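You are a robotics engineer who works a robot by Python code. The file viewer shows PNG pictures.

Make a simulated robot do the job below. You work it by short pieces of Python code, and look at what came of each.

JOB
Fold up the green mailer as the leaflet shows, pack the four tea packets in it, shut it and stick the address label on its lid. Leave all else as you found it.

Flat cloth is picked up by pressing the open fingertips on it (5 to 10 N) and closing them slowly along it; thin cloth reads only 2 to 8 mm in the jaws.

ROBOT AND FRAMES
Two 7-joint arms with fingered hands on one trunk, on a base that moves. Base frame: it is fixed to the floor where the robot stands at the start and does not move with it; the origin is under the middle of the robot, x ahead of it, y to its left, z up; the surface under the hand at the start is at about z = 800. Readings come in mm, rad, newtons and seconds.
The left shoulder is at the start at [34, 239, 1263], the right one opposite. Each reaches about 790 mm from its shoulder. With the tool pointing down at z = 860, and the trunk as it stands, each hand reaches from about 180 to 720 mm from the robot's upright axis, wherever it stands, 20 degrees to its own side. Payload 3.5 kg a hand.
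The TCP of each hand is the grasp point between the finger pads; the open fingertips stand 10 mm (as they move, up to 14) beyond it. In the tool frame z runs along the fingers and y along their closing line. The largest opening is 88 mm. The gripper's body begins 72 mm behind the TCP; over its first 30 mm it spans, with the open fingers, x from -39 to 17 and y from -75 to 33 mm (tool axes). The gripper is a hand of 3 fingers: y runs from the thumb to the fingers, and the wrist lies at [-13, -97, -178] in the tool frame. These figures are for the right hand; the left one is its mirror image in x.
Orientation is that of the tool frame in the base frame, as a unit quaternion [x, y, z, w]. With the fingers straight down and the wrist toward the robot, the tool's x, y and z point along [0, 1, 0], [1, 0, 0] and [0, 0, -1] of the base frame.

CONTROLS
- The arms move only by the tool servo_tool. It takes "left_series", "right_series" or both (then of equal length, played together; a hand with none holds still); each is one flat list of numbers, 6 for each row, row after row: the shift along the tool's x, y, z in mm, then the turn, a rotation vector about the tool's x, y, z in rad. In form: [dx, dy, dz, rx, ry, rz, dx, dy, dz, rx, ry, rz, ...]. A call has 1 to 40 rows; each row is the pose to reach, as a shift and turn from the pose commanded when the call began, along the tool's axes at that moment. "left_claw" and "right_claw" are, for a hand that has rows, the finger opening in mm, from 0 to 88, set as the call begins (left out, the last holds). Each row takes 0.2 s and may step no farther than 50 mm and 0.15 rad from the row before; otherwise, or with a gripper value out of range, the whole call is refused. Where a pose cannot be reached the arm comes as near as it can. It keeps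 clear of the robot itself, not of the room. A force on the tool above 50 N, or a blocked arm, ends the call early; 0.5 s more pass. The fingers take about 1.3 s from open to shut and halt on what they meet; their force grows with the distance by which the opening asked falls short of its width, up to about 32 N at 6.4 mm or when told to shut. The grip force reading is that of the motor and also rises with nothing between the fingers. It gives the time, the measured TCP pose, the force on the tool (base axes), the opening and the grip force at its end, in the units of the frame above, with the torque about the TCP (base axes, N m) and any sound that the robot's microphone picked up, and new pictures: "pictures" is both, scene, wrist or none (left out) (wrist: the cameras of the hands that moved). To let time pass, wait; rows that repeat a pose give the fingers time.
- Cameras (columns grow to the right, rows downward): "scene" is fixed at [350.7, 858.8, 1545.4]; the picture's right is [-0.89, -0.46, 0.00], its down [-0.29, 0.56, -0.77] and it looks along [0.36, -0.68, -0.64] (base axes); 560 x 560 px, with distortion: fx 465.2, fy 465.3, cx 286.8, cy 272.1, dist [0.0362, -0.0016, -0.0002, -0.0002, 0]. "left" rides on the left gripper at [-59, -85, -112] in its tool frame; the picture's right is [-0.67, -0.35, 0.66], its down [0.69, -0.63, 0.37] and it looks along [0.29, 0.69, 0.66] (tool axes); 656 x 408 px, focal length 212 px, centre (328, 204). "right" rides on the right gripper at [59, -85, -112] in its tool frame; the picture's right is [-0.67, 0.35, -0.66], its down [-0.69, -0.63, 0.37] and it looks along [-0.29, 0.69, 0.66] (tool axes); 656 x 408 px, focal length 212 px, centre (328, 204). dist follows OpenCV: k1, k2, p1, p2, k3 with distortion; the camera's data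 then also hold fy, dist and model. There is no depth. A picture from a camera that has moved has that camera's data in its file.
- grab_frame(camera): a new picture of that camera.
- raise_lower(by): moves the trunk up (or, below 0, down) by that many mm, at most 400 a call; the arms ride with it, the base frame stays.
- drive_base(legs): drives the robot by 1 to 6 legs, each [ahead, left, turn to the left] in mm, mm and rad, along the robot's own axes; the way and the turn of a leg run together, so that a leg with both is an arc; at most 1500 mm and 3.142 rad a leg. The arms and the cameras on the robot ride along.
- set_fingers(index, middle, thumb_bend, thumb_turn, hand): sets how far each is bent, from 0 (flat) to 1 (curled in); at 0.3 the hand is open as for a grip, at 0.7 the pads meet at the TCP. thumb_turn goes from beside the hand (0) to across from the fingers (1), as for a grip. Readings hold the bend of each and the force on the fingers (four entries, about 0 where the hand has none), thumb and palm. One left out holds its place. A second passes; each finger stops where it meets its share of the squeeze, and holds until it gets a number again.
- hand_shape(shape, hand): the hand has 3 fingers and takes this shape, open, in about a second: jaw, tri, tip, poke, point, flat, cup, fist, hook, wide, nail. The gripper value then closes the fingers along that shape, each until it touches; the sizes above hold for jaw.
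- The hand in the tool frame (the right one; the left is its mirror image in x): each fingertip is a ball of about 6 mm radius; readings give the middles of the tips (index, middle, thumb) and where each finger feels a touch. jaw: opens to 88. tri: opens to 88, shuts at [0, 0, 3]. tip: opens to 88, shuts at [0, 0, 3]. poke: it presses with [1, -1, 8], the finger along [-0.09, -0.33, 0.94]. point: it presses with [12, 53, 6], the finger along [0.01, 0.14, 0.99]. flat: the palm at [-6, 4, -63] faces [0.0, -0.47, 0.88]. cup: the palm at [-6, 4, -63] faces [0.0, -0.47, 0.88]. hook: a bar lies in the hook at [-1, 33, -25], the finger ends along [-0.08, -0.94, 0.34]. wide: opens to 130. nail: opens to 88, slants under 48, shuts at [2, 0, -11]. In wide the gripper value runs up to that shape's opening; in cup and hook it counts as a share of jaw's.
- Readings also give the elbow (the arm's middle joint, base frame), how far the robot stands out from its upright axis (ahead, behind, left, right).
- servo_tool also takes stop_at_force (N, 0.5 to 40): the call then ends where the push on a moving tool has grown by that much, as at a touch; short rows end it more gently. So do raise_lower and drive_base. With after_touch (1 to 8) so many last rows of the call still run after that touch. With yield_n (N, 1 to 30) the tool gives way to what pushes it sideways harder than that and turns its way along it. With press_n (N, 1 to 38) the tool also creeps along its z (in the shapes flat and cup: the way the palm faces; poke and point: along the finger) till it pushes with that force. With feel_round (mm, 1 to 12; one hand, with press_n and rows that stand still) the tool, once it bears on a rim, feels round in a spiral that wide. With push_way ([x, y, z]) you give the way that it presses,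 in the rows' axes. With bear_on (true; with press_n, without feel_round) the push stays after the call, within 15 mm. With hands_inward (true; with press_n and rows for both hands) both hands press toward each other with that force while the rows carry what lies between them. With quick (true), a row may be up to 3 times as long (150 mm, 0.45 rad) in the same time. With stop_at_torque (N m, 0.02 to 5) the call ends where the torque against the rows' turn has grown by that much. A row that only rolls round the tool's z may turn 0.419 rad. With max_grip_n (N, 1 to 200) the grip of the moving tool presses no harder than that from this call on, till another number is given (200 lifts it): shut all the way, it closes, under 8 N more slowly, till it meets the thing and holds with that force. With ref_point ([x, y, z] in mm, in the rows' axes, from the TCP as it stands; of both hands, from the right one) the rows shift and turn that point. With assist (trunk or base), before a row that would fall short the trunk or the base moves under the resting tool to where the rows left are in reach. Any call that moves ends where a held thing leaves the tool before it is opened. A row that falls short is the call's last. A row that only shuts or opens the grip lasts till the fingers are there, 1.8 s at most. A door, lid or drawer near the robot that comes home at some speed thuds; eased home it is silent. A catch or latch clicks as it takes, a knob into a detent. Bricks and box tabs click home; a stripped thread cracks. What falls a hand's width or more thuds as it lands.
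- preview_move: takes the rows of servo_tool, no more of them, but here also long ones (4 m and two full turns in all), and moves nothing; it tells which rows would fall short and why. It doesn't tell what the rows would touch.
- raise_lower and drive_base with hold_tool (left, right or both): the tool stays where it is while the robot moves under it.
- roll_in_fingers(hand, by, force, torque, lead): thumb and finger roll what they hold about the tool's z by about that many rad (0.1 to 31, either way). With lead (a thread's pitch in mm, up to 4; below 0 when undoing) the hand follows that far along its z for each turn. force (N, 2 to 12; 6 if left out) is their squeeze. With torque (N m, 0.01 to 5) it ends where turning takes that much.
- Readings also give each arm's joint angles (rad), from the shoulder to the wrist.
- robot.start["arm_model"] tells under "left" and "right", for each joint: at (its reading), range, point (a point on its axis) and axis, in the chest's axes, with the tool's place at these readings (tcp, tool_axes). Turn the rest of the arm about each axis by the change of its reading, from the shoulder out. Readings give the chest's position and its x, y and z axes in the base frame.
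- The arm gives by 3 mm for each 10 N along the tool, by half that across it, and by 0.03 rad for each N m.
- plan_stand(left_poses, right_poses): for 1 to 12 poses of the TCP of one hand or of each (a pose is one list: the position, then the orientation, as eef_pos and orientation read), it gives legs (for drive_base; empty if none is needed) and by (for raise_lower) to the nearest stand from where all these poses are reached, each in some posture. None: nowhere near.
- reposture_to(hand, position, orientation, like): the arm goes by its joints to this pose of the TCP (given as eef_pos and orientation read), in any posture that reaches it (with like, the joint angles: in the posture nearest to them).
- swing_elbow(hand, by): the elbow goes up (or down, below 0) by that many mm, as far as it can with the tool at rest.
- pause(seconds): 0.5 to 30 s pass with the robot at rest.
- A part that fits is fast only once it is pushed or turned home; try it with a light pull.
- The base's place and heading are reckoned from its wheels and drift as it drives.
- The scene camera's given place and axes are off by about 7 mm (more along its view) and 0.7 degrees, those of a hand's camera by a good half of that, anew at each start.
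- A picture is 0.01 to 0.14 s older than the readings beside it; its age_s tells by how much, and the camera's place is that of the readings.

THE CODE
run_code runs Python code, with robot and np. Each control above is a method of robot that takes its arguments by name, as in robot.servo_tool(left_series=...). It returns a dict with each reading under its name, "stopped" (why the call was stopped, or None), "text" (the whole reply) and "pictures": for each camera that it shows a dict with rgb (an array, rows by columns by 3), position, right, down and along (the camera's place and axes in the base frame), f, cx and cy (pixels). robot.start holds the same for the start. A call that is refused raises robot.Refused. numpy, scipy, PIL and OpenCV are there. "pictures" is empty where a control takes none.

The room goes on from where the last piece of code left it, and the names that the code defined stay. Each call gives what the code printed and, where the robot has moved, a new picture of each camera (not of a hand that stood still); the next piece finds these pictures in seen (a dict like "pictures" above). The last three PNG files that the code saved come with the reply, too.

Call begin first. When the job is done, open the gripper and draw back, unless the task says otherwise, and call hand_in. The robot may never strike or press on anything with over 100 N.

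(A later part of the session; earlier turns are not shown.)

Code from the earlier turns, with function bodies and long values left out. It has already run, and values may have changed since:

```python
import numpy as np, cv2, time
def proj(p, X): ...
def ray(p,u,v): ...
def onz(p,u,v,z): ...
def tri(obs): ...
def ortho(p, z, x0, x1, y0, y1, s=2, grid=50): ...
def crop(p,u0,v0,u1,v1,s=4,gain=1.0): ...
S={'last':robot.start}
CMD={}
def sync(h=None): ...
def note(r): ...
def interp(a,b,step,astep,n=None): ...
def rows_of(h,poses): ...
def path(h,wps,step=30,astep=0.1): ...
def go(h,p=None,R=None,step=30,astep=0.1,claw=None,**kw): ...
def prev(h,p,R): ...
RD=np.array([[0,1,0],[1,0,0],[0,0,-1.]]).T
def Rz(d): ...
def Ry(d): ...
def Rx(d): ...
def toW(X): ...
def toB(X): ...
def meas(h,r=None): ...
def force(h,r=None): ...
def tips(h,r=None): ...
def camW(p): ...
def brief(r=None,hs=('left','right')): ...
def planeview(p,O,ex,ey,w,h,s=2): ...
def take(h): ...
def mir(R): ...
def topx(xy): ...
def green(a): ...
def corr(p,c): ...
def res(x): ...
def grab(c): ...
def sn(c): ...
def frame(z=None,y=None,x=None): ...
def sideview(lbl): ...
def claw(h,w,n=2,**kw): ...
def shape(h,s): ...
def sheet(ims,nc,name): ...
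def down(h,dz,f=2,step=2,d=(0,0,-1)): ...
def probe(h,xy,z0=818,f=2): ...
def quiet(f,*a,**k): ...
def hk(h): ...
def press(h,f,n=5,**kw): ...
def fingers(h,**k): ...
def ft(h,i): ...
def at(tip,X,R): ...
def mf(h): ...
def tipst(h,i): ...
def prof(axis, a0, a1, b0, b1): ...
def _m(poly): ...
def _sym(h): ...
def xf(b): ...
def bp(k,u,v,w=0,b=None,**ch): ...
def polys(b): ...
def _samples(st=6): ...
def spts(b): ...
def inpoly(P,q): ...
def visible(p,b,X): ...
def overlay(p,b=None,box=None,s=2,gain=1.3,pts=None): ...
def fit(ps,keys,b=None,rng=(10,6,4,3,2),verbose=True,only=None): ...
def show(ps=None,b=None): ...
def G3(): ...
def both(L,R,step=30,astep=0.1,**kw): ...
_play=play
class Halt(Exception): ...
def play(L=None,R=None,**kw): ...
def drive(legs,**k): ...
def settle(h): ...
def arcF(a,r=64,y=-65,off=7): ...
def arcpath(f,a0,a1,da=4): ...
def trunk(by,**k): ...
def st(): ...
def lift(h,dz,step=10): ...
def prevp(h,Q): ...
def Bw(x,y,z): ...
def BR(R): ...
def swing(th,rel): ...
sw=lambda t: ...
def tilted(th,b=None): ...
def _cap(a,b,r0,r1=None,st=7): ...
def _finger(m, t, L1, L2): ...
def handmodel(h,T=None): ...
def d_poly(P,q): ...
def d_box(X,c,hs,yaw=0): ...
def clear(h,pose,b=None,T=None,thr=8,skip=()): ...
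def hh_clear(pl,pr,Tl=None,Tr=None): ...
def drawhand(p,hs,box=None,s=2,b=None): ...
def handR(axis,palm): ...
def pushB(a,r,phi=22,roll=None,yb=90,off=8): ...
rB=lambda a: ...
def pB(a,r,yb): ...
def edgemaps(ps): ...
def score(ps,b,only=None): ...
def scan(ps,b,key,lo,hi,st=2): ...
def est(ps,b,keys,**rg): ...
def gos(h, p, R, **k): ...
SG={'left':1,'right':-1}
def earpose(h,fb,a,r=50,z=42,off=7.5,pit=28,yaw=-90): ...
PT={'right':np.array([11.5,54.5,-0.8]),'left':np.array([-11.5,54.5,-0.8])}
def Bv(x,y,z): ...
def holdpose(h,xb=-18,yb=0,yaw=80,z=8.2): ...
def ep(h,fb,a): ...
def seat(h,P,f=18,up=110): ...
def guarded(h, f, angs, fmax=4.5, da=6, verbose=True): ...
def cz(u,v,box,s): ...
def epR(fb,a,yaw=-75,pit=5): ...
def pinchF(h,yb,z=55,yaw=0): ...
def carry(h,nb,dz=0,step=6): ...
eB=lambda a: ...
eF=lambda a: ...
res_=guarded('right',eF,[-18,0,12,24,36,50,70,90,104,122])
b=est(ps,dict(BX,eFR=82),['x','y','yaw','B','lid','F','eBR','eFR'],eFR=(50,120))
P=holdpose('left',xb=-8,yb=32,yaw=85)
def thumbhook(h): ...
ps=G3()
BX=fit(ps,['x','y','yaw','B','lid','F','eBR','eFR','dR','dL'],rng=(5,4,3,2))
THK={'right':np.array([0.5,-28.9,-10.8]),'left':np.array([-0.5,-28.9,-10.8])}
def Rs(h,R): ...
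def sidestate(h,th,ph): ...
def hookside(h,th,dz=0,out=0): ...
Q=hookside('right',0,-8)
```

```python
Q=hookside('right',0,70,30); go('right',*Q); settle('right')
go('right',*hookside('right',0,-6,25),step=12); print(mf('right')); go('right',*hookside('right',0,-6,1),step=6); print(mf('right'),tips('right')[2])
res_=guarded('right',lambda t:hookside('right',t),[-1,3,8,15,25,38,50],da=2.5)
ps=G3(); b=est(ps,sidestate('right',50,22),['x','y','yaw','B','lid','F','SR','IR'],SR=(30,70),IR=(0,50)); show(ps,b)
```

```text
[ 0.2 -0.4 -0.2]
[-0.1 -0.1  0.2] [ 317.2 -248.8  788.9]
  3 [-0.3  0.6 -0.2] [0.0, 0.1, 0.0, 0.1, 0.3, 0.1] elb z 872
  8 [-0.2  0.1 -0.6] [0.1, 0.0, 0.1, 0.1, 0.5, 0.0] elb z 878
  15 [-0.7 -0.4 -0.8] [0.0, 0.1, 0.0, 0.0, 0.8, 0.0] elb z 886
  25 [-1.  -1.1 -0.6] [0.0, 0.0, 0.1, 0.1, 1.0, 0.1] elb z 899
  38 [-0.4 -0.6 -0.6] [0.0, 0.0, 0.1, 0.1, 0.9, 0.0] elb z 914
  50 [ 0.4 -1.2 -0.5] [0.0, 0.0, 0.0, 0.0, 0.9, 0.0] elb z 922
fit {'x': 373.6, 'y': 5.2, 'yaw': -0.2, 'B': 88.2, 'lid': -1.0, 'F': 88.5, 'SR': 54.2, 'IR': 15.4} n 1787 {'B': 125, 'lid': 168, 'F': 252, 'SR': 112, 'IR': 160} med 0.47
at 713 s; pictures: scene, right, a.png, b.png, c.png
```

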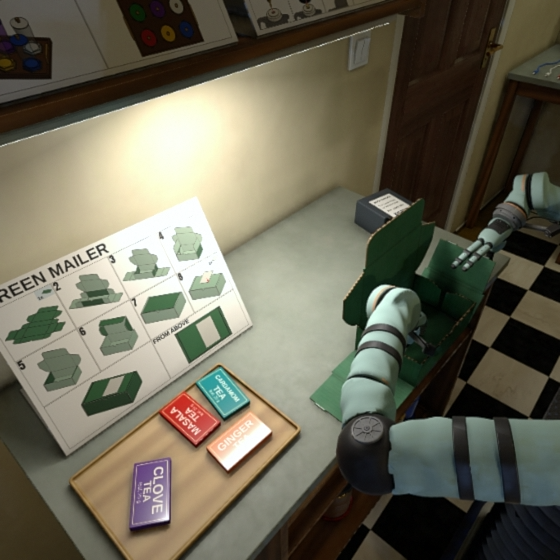

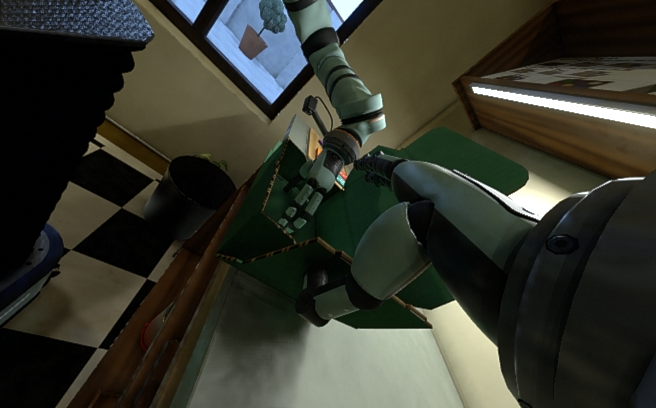

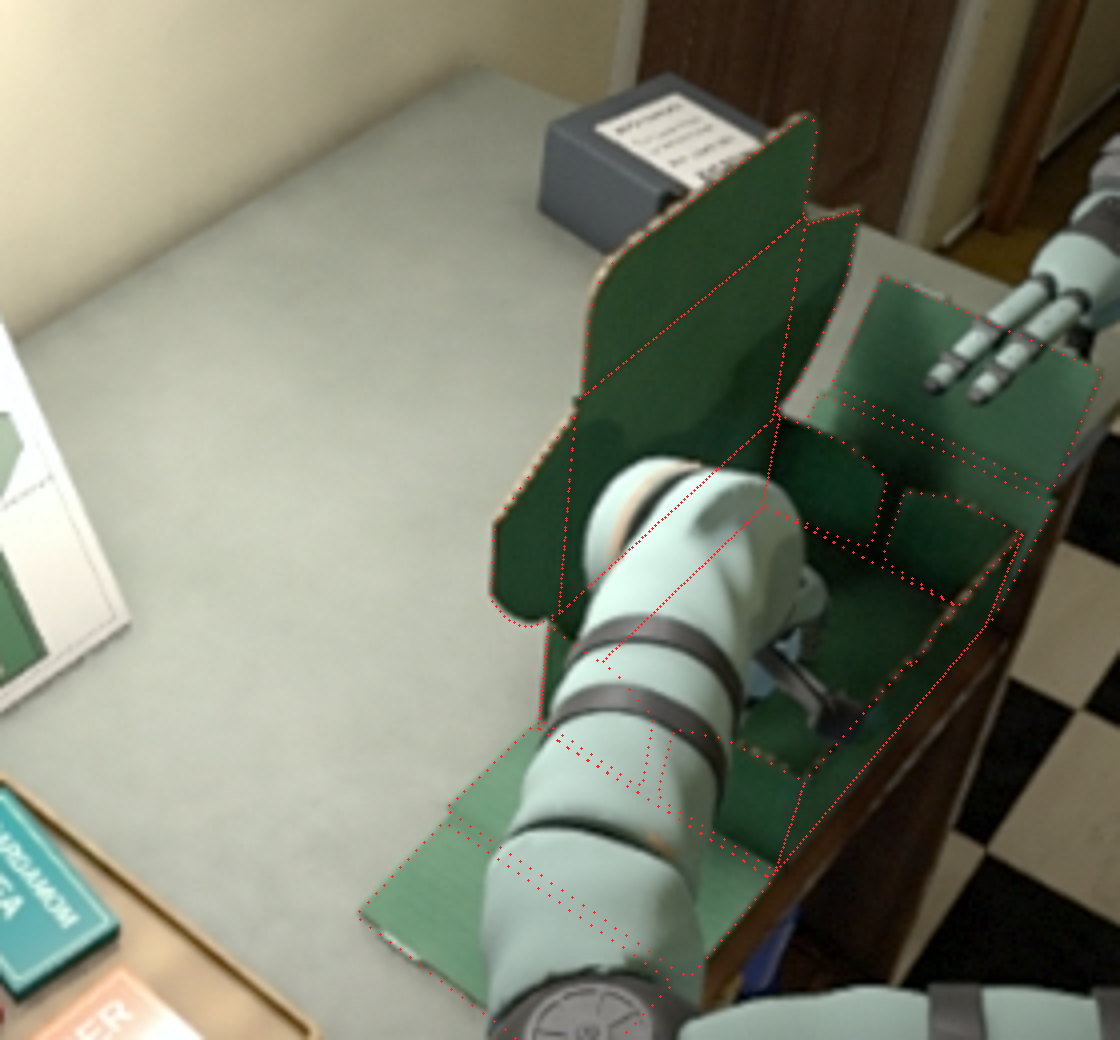

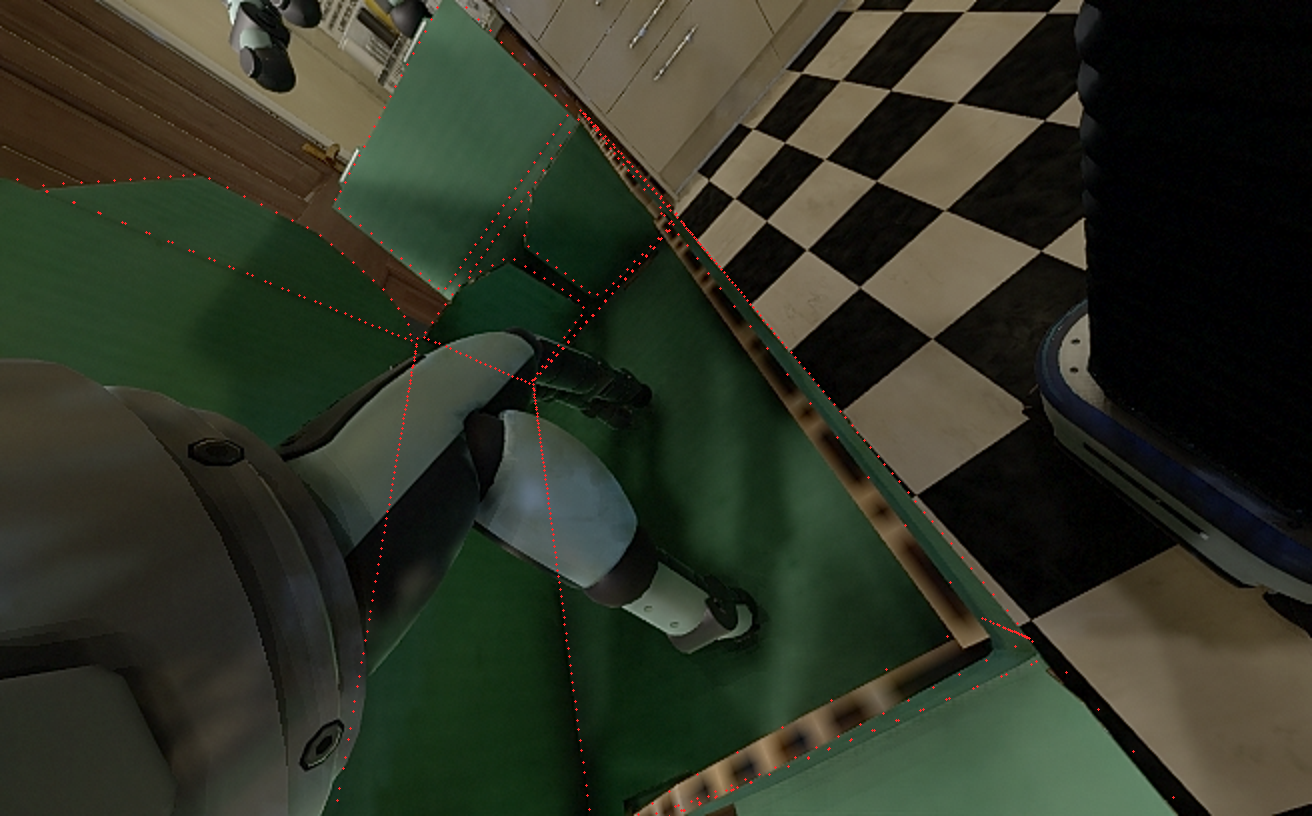

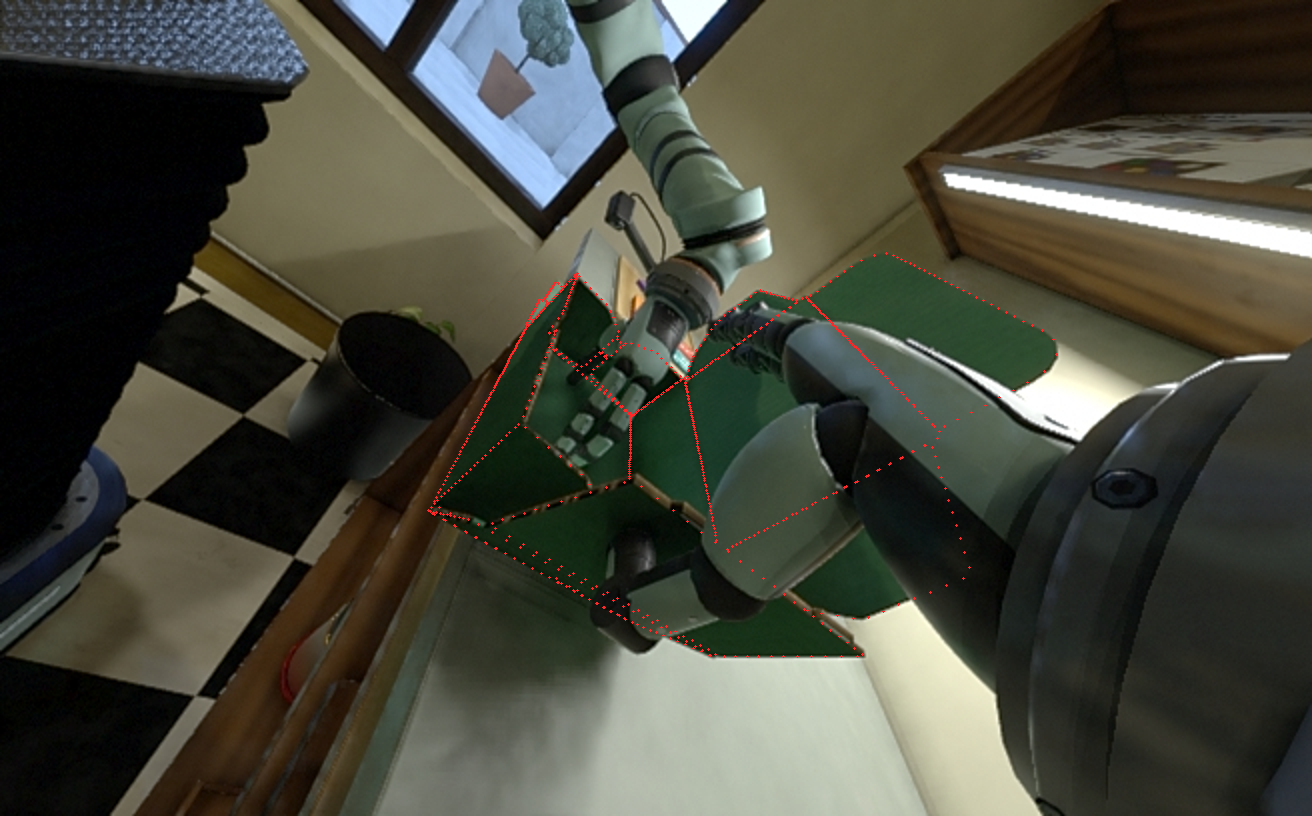

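```python
res_=guarded('right',lambda t:hookside('right',t),[50,60,70,78,85,91],da=2.5)
ps=G3(); b=est(ps,sidestate('right',89,24),['x','y','yaw','B','lid','F','SR','IR'],IR=(0,50)); show(ps,b)
```

```text
60 [ 0.1 -1.  -0.4] [0.0, 0.0, 0.0, 0.1, 0.7, 0.0] elb z 926
  70 [-0.2 -0.3 -0.3] [0.0, 0.1, 0.0, 0.0, 0.6, 0.1] elb z 924
  78 [ 0.5 -1.  -0.4] [0.0, 0.0, 0.0, 0.1, 0.6, 0.0] elb z 926
  85 [-0.2 -0.9  0.5] [0.0, 0.0, 0.0, 0.0, 0.8, 0.1] elb z 922
  91 [ 0.3 -1.4  0.8] [0.0, 0.1, 0.0, 0.0, 1.4, 0.0] elb z 920
fit {'x': 373.5, 'y': 5.1, 'yaw': -0.2, 'B': 88.9, 'lid': -2.1, 'F': 88.6, 'SR': 89.8, 'IR': 27.1} n 1693 {'B': 88, 'lid': 146, 'F': 253, 'SR': 153, 'IR': 165} med 0.49
at 723 s; pictures: scene, right, a.png, b.png, c.png
```

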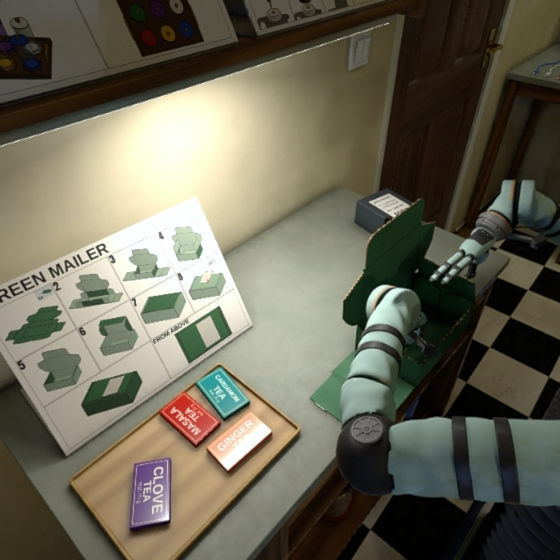

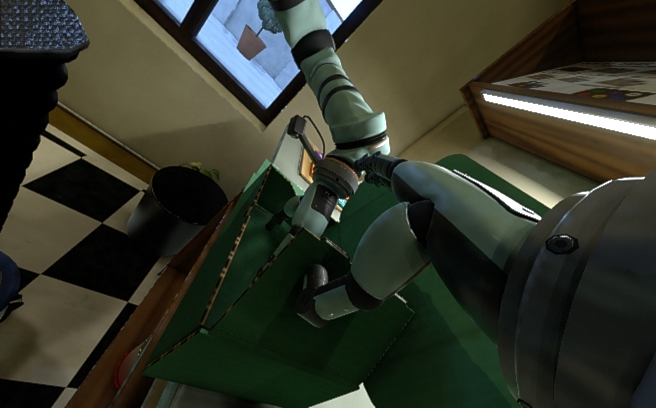

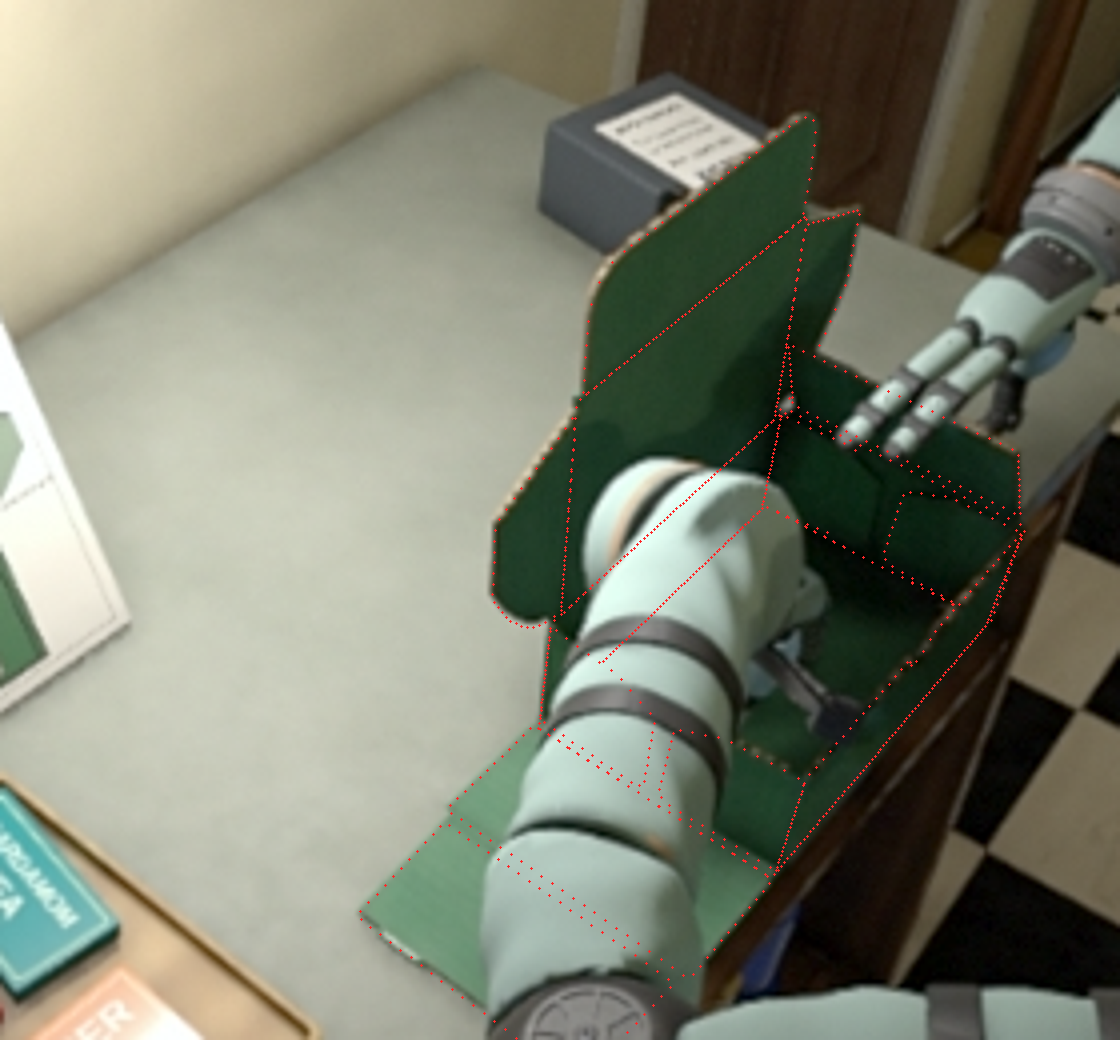

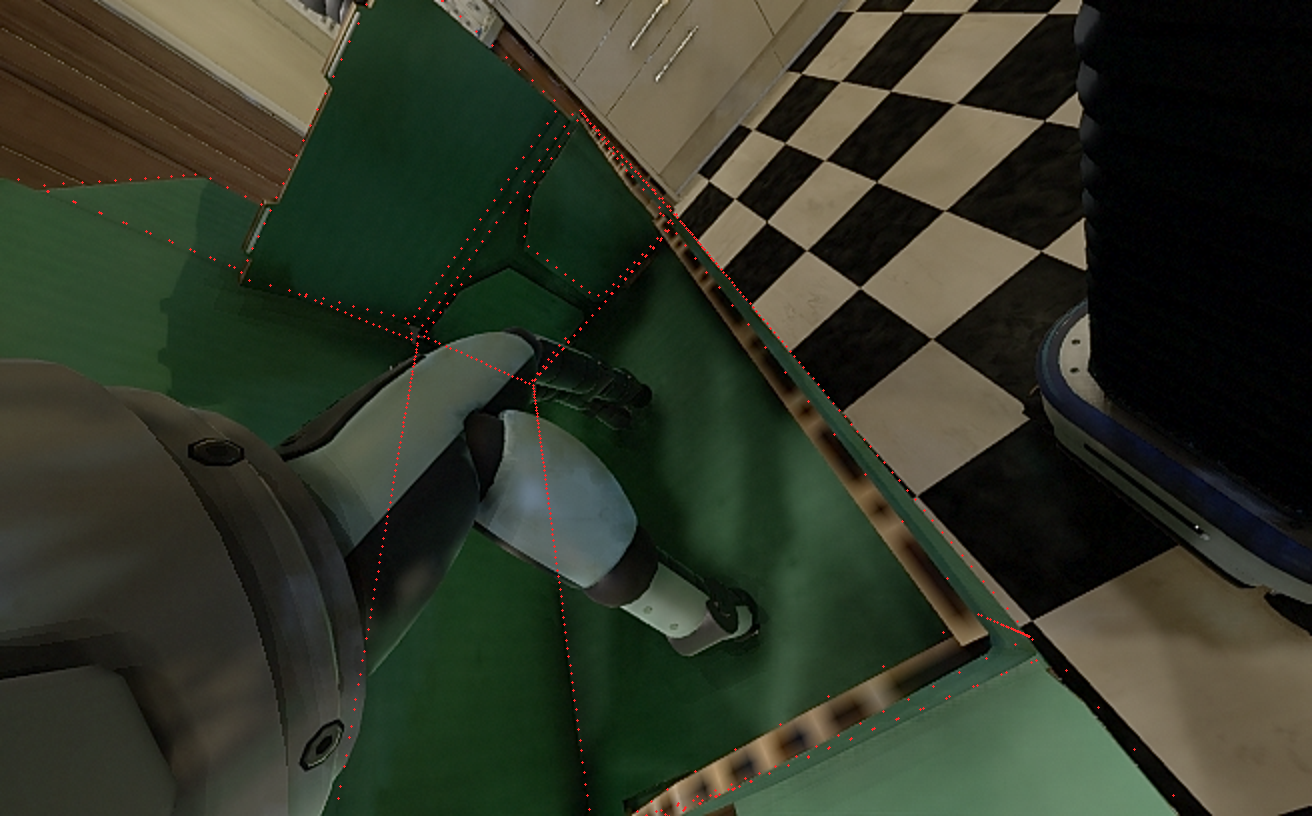

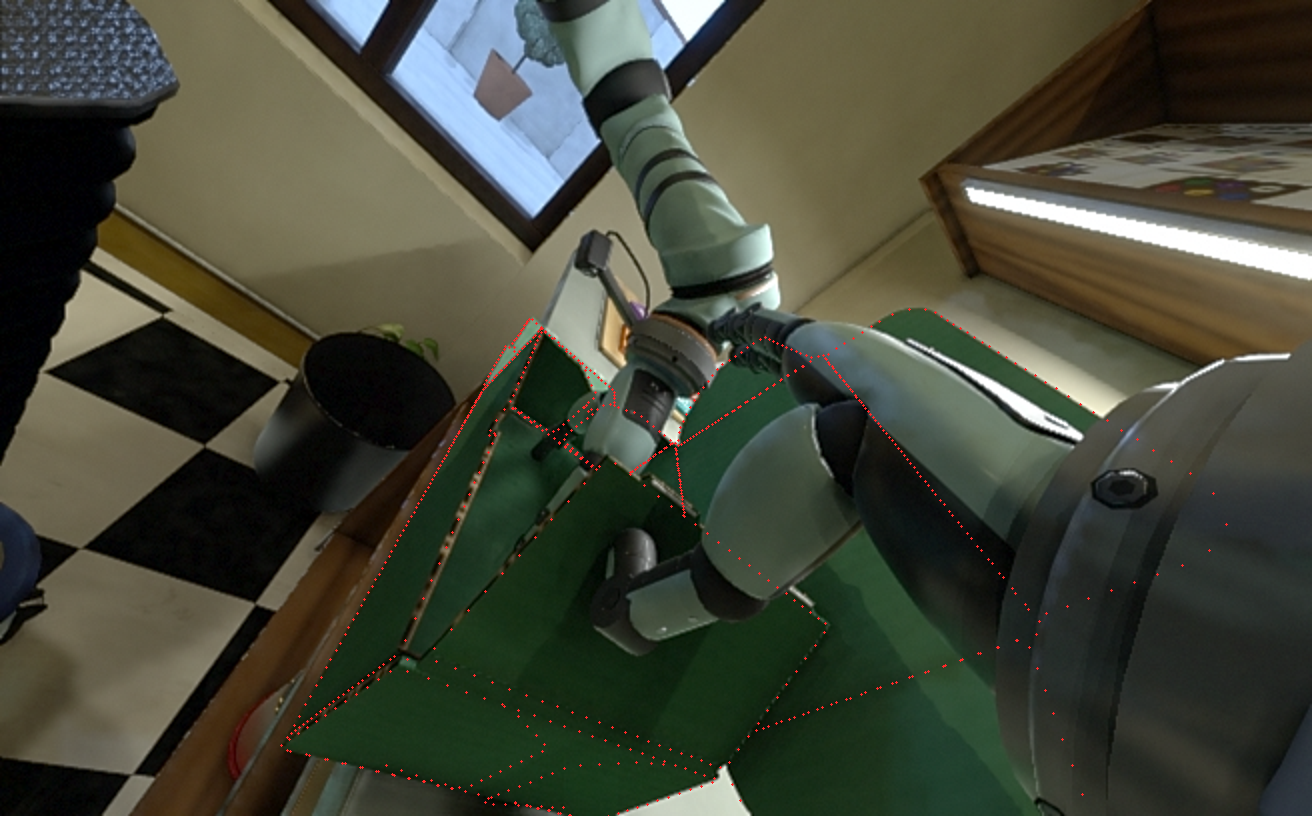

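```python
BX=dict(b)
play(R=arcpath(lambda t:hookside('right',t),91,42,4)); go('right',CMD['right'][0]+Bv(0,-25,0),None,step=10); go('right',CMD['right'][0]+Bv(0,-110,60),None,step=20)
shape('right','jaw'); claw('right',88)
ps=G3(); BX=est(ps,sidestate('right',58,0),['x','y','yaw','B','lid','F','SR','IR'],SR=(40,80),IR=(-10,30)); show(ps[2:])
def jawT(h,w):
    T=np.array([[5,w/2+5.3,2.5],[-9,w/2+5.8,2.6],[0,-w/2-6,1.8]])
    if h=='left': T[:,0]*=-1
    return T
def roll(h,th,ph,d=52):
    c='L' if h=='left' else 'R'; s=SG[h]; b=sidestate(h,th,ph)
    X=bp('I'+c,-4,s*(192.8+d),-7.2,b=b)
    q=(X-Bw(0,0,0))@Rz(BX['yaw']); u,z=113.2-s*q[1],q[2]
    if ph<=60: w=88; pit=np.interp(th+ph,[60,110,150],[38,25,22])
    else:
        zt=np.interp(ph,[60,90,120,150,170,180],[80,62,58,40,28,23]); ut=np.interp(ph,[60,90],[-35,-7.3])
        w=np.hypot(u-ut,z-zt)-11.5; pit=np.degrees(np.arctan2(z-zt,u-ut))
    T=jawT(h,w); return at((T[0]+T[1])/2,X,Rs(h,Rz(-90)@Ry(-pit)@RD)),w,pit,b
for th,ph in [(50,0),(60,5),(75,15),(90,25),(90,45),(90,60),(90,75),(90,90),(90,105),(90,120),(90,135),(90,150),(90,165),(90,180)]:
    Q,w,pit,b=roll('right',th,ph); print(th,ph,'w %.0f pit %.0f'%(w,pit),Q[0],clear('right',Q,b,jawT('right',w),thr=7),hh_clear(meas('left'),Q,None,jawT('right',w)),'|',clear('left',meas('left'),b,thr=12,skip=('floor','table')))
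print(prevp('right',[roll('right',*a)[0] for a in [(50,0),(75,15),(90,45),(90,90),(90,135),(90,180)]]))
```

```text
fit {'x': 373.6, 'y': 5.2, 'yaw': -0.2, 'B': 88.6, 'lid': -1.9, 'F': 88.5, 'SR': 67.1, 'IR': -2.6} n 1832 {'B': 95, 'lid': 186, 'F': 251, 'SR': 159, 'IR': 175} med 0.47
50 0 w 88 pit 38 [ 366.8 -238.7  869.2] middle/IR:-6 middletip/IR:-0 indextip/IR:0 index/IR:1 (176, 'middle', 'middletip') | 
60 5 w 88 pit 37 [ 366.9 -217.3  887.1] middle/IR:-3 middletip/IR:-0 indextip/IR:0 index/IR:3 (160, 'middle', 'middletip') | 
75 15 w 88 pit 30 [ 367.  -179.1  907.8] middletip/IR:-0 indextip/IR:0 middle/IR:1 index/IR:5 (132, 'middle', 'middletip') | 
90 25 w 88 pit 25 [ 367.2 -137.3  912.8] middletip/IR:-0 indextip/IR:0 middle/IR:4 index/IR:6 (97, 'middle', 'middletip') | 
90 45 w 88 pit 23 [ 367.2 -120.4  905.4] middletip/IR:0 indextip/IR:0 middle/IR:6 (78, 'middle', 'middletip') | 
90 60 w 88 pit 22 [ 367.2 -110.2  896.3] middletip/IR:0 indextip/IR:0 (64, 'middle', 'middletip') | 
90 75 w 68 pit 22 [367.3 -93.2 888. ] middletip/IR:0 indextip/IR:0 (50, 'middle', 'middletip') | 
90 90 w 57 pit 21 [367.3 -84.1 876.7] indextip/IR:0 middletip/IR:0 thumbtip/eFR:1 thumbtip/SR:1 thumb/SR:5 thumbtip/eBR:6 (39, 'middle', 'middletip') | 
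90 105 w 54 pit 11 [367.3 -83.3 868.6] thumbtip/eFR:-0 indextip/IR:0 middletip/IR:0 thumbtip/SR:0 thumb/SR:4 thumbtip/eBR:5 thumb/eFR:7 (29, 'middle', 'middletip') | 
90 120 w 50 pit 0 [367.3 -84.3 860.6] thumbtip/eFR:-1 indextip/IR:0 middletip/IR:0 thumbtip/SR:0 thumb/SR:3 thumb/eFR:5 thumbtip/eBR:5 (21, 'middle', 'middle') | 
90 135 w 44 pit -4 [367.3 -87.4 849.7] thumbtip/eFR:-1 indextip/IR:0 thumbtip/SR:0 middletip/IR:0 thumb/eFR:2 thumb/SR:3 thumbtip/eBR:5 thumb/eBR:6 (19, 'middle', 'middle') | 
90 150 w 35 pit -6 [367.3 -91.9 839.9] thumbtip/eFR:-1 indextip/IR:0 thumbtip/SR:0 middletip/IR:0 thumb/eFR:2 thumb/SR:3 thumbtip/eBR:5 thumb/eBR:6 thenar/SR:6 (21, 'middle', 'middle') | 
90 165 w 23 pit -7 [367.3 -97.7 831.6] thumbtip/eFR:-1 indextip/IR:-0 thumbtip/SR:0 middletip/IR:0 thumb/eFR:2 thenar/SR:3 thumb/SR:3 thumbtip/eBR:5 thumb/eBR:6 index/IR:6 (27, 'middle', 'middle') | 
90 180 w 10 pit -1 [ 367.3 -104.6  825.3] thumbtip/eFR:-1 indextip/IR:-0 thumbtip/SR:0 middletip/IR:0 thumb/eFR:3 thumb/SR:4 thumbtip/eBR:4 index/IR:5 thumb/eBR:6 indextip/SR:6 thumbtip/IR:7 middletip/SR:7 indextip/eFR:7 (40, 'middle', 'middle') | 
every row is in reach
at 734 s; pictures: scene, right, a.png
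```

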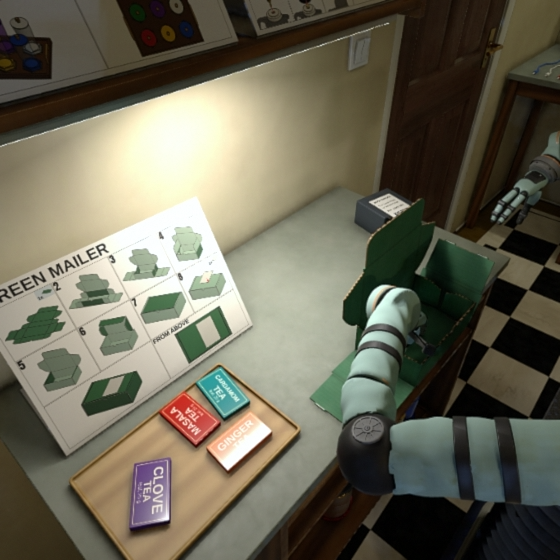

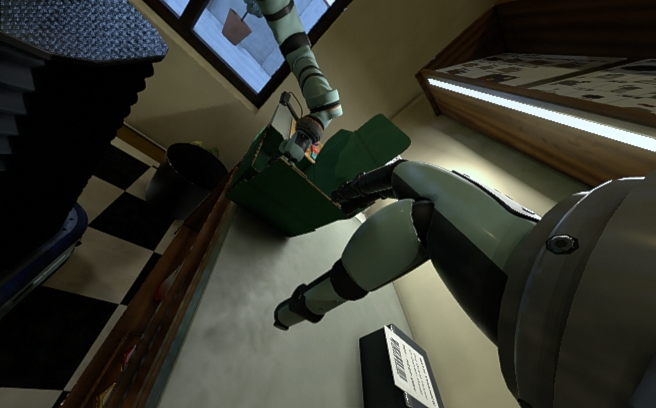

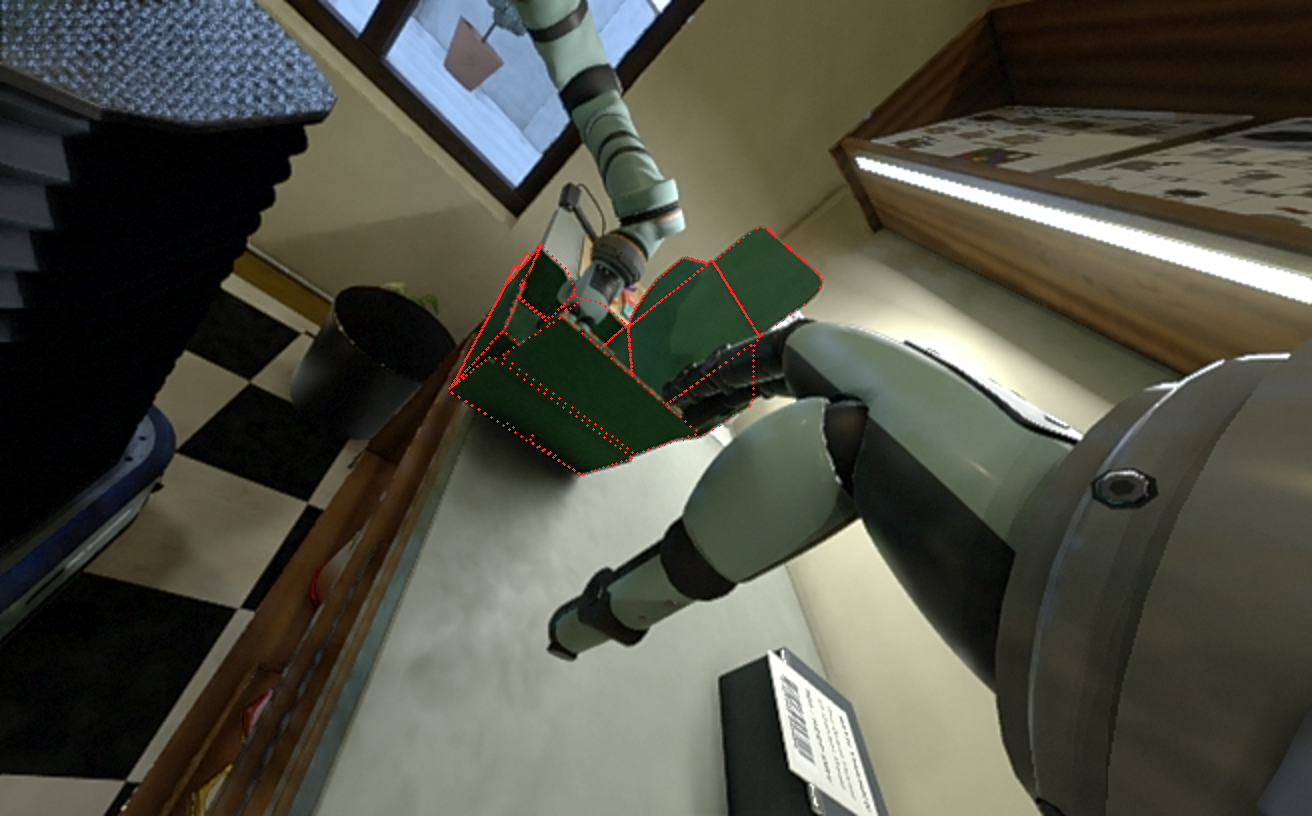

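```python
def rollstep(h,th,ph,n=None,grip=14):
    Q,w,pit,b=roll(h,th,ph); kw={}
    if abs(w-S.get('w'+h,88))>=3: kw={h+'_claw':float(min(w,88)),'max_grip_n':grip}; S['w'+h]=w
    for i in range(4):
        r=_play(**{hk(h):path(h,[Q],4.5,0.06)},**kw)
        if not r['stopped']: break
        if 'held thing' not in r['stopped']: raise Halt(r['stopped'])
    snd=[l for l in r['text'].split('\n') if 'sound' in l or 'click' in l or 'heard' in l]
    F=mf(h); print(th,ph,'w %.0f/%.0f'%(w,S['last'][h+'_gripper_width']),F,S['last'][h+'_finger forces'],snd,[l for l in S['last']['text'].split('\n') if 'sound' in l or 'click' in l]); return F
S['wright']=88
Q=roll('right',55,0)[0]; go('right',Q[0]+Bv(0,-30,10),Q[1]); settle('right'); go('right',*Q,step=8)
for th,ph in [(66,3),(78,12),(90,25),(90,40),(90,55),(90,66),(90,78),(90,90)]:
    F=rollstep('right',th,ph)
    if np.linalg.norm(F)>7: break
ps=G3(); b=est(ps,sidestate('right',90,ph),['x','y','yaw','B','lid','F','SR','IR'],IR=(ph-20,ph+20)); show(ps,b)
```

```text
66 3 w 88/80 [0.3 0.  0.1] [0.0, 0.1, 0.0, 0.1, 0.0, 0.0] [] []
78 12 w 88/80 [-0.1  0.1 -0.2] [0.2, 0.2, 0.0, 0.1, 0.1, 0.1] [] []
90 25 w 88/80 [-0.1 -1.8  0.5] [0.1, 1.8, 0.0, 0.0, 0.0, 0.1] [] []
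90 40 w 88/81 [ 0.3 -1.6  0.9] [0.0, 1.6, 0.0, 0.0, 0.0, 0.1] [] []
90 55 w 88/81 [-0.4 -1.8  1.5] [0.1, 1.7, 0.0, 0.1, 0.0, 0.0] [] []
90 66 w 72/72 [-0.2  0.1  2.1] [0.0, 2.0, 0.0, 0.1, 0.0, 0.1] [] []
90 78 w 66/65 [ 0.1 -0.4  1.2] [0.0, 1.2, 0.1, 0.0, 0.0, 0.0] [] []
90 90 w 57/58 [-0.3 -0.5  1.1] [0.0, 1.5, 0.0, 0.0, 0.3, 0.0] [] []
fit {'x': 373.2, 'y': 3.8, 'yaw': -0.2, 'B': 88.7, 'lid': -2.0, 'F': 90.5, 'SR': 91.1, 'IR': 89.1} n 1490 {'B': 69, 'lid': 158, 'F': 210, 'SR': 116, 'IR': 157} med 0.48
at 756 s; pictures: scene, right, a.png, b.png, c.png
```

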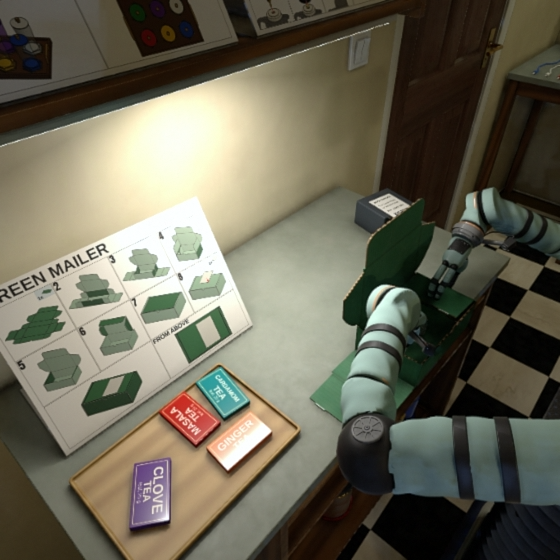

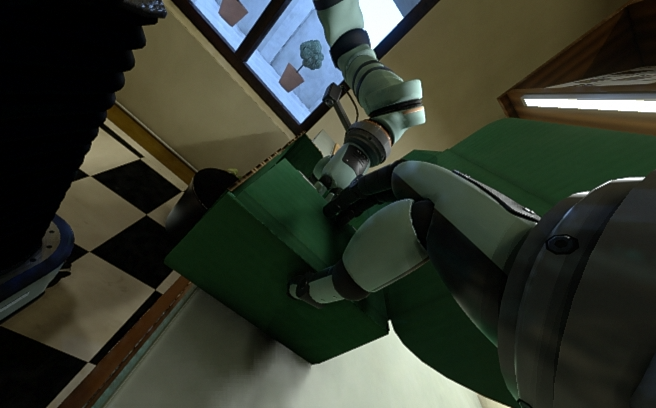

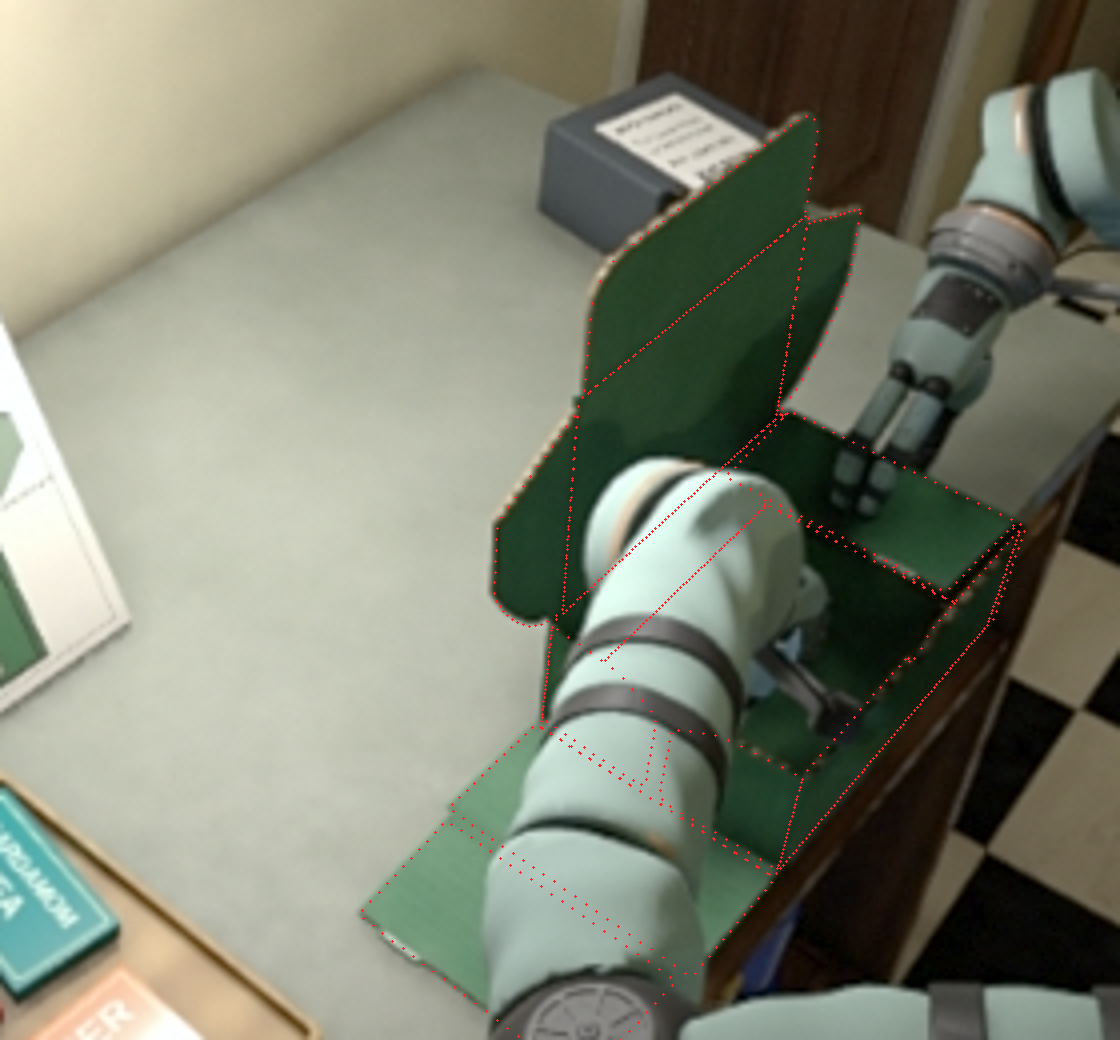

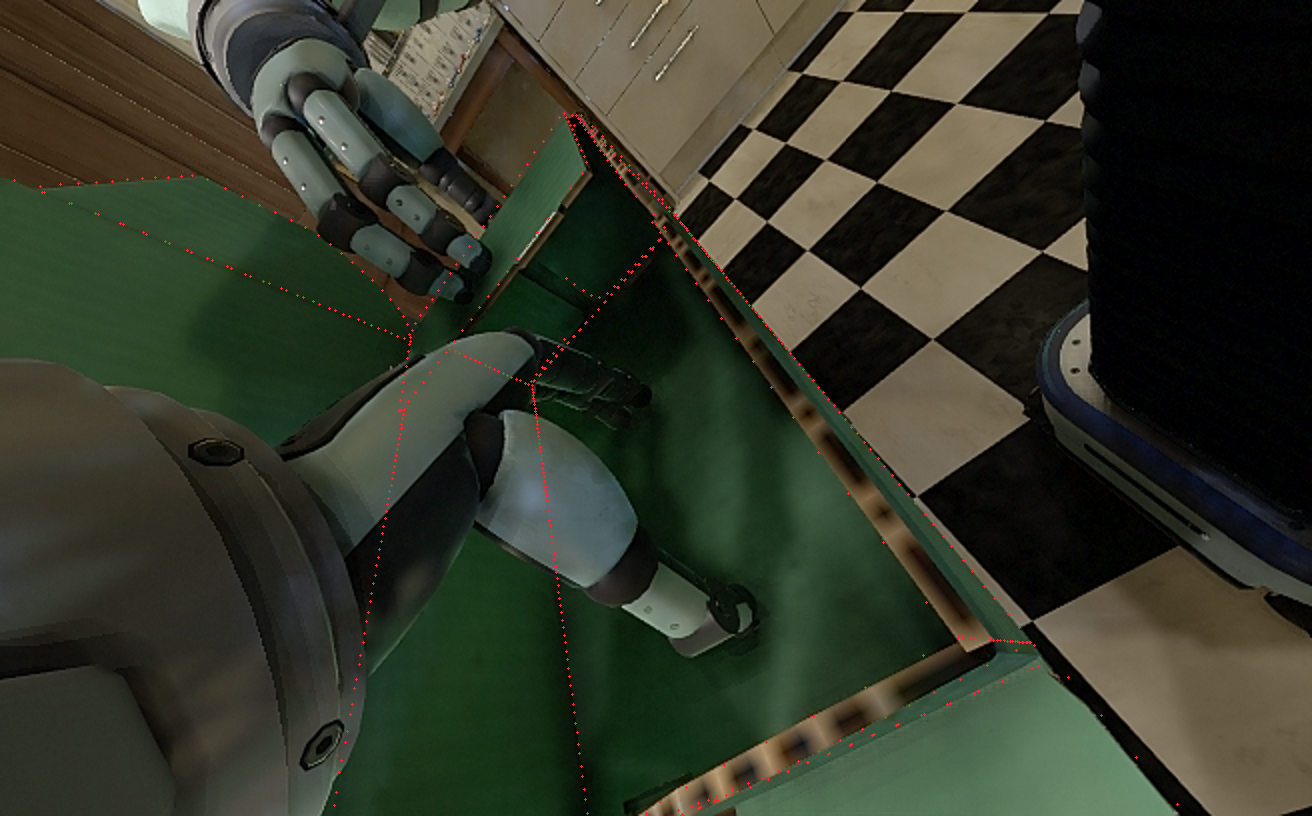

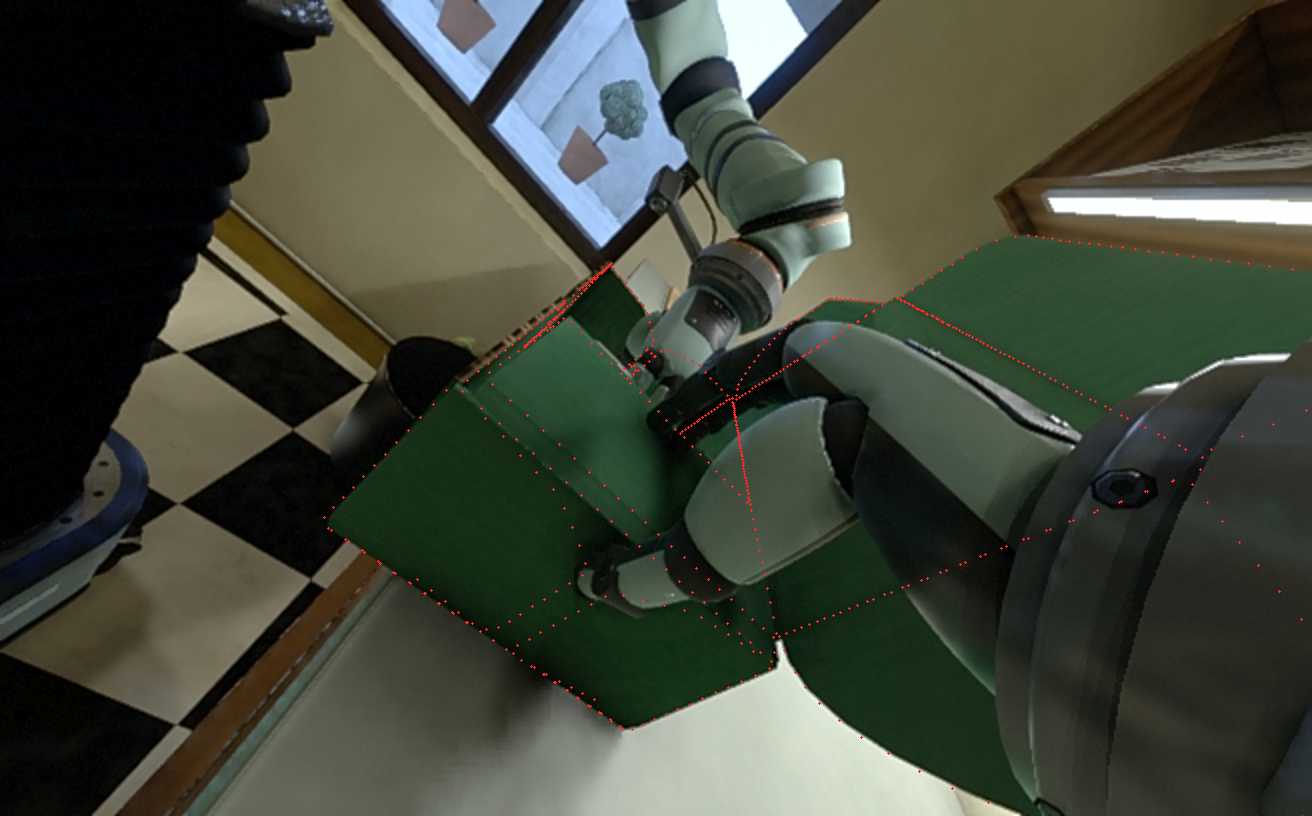

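```python
for ph in [100,110,120,130,140,150,158]:
    F=rollstep('right',90,ph)
    if np.linalg.norm(F)>9: break
ps=G3(); b=est(ps,sidestate('right',90,ph),['x','y','yaw','B','lid','F','SR','IR'],IR=(ph-20,ph+15)); show(ps,b)
```

```text
90 100 w 55/51 [ 0.6 -1.   2.1] [1.0, 0.2, 0.0, 0.0, 1.1, 0.0] [] []
90 110 w 53/54 [0.5 0.6 1. ] [0.3, 1.2, 0.1, 0.1, 0.1, 0.0] [] []
90 120 w 50/54 [-0.   0.3  1.2] [0.1, 1.2, 0.1, 0.0, 0.1, 0.1] [] []
90 130 w 46/41 [-0.7 -3.7  4.1] [0.4, 0.9, 0.1, 0.1, 2.9, 0.0] [] []
90 140 w 41/42 [0.2 0.6 2.6] [1.0, 0.9, 0.0, 0.0, 0.5, 0.0] [] []
90 150 w 35/31 [-0.2 -3.   3.3] [1.5, 0.3, 0.0, 0.0, 3.2, 0.0] [] []
90 158 w 29/26 [-0.9 -1.7  3.2] [1.1, 0.2, 0.0, 0.1, 1.5, 0.1] [] []
fit {'x': 372.5, 'y': 5.0, 'yaw': -0.3, 'B': 87.7, 'lid': -0.2, 'F': 90.3, 'SR': 90.2, 'IR': 140.3} n 1450 {'B': 100, 'lid': 148, 'F': 238, 'SR': 94, 'IR': 126} med 0.48
at 770 s; pictures: scene, right, a.png, b.png, c.png
```

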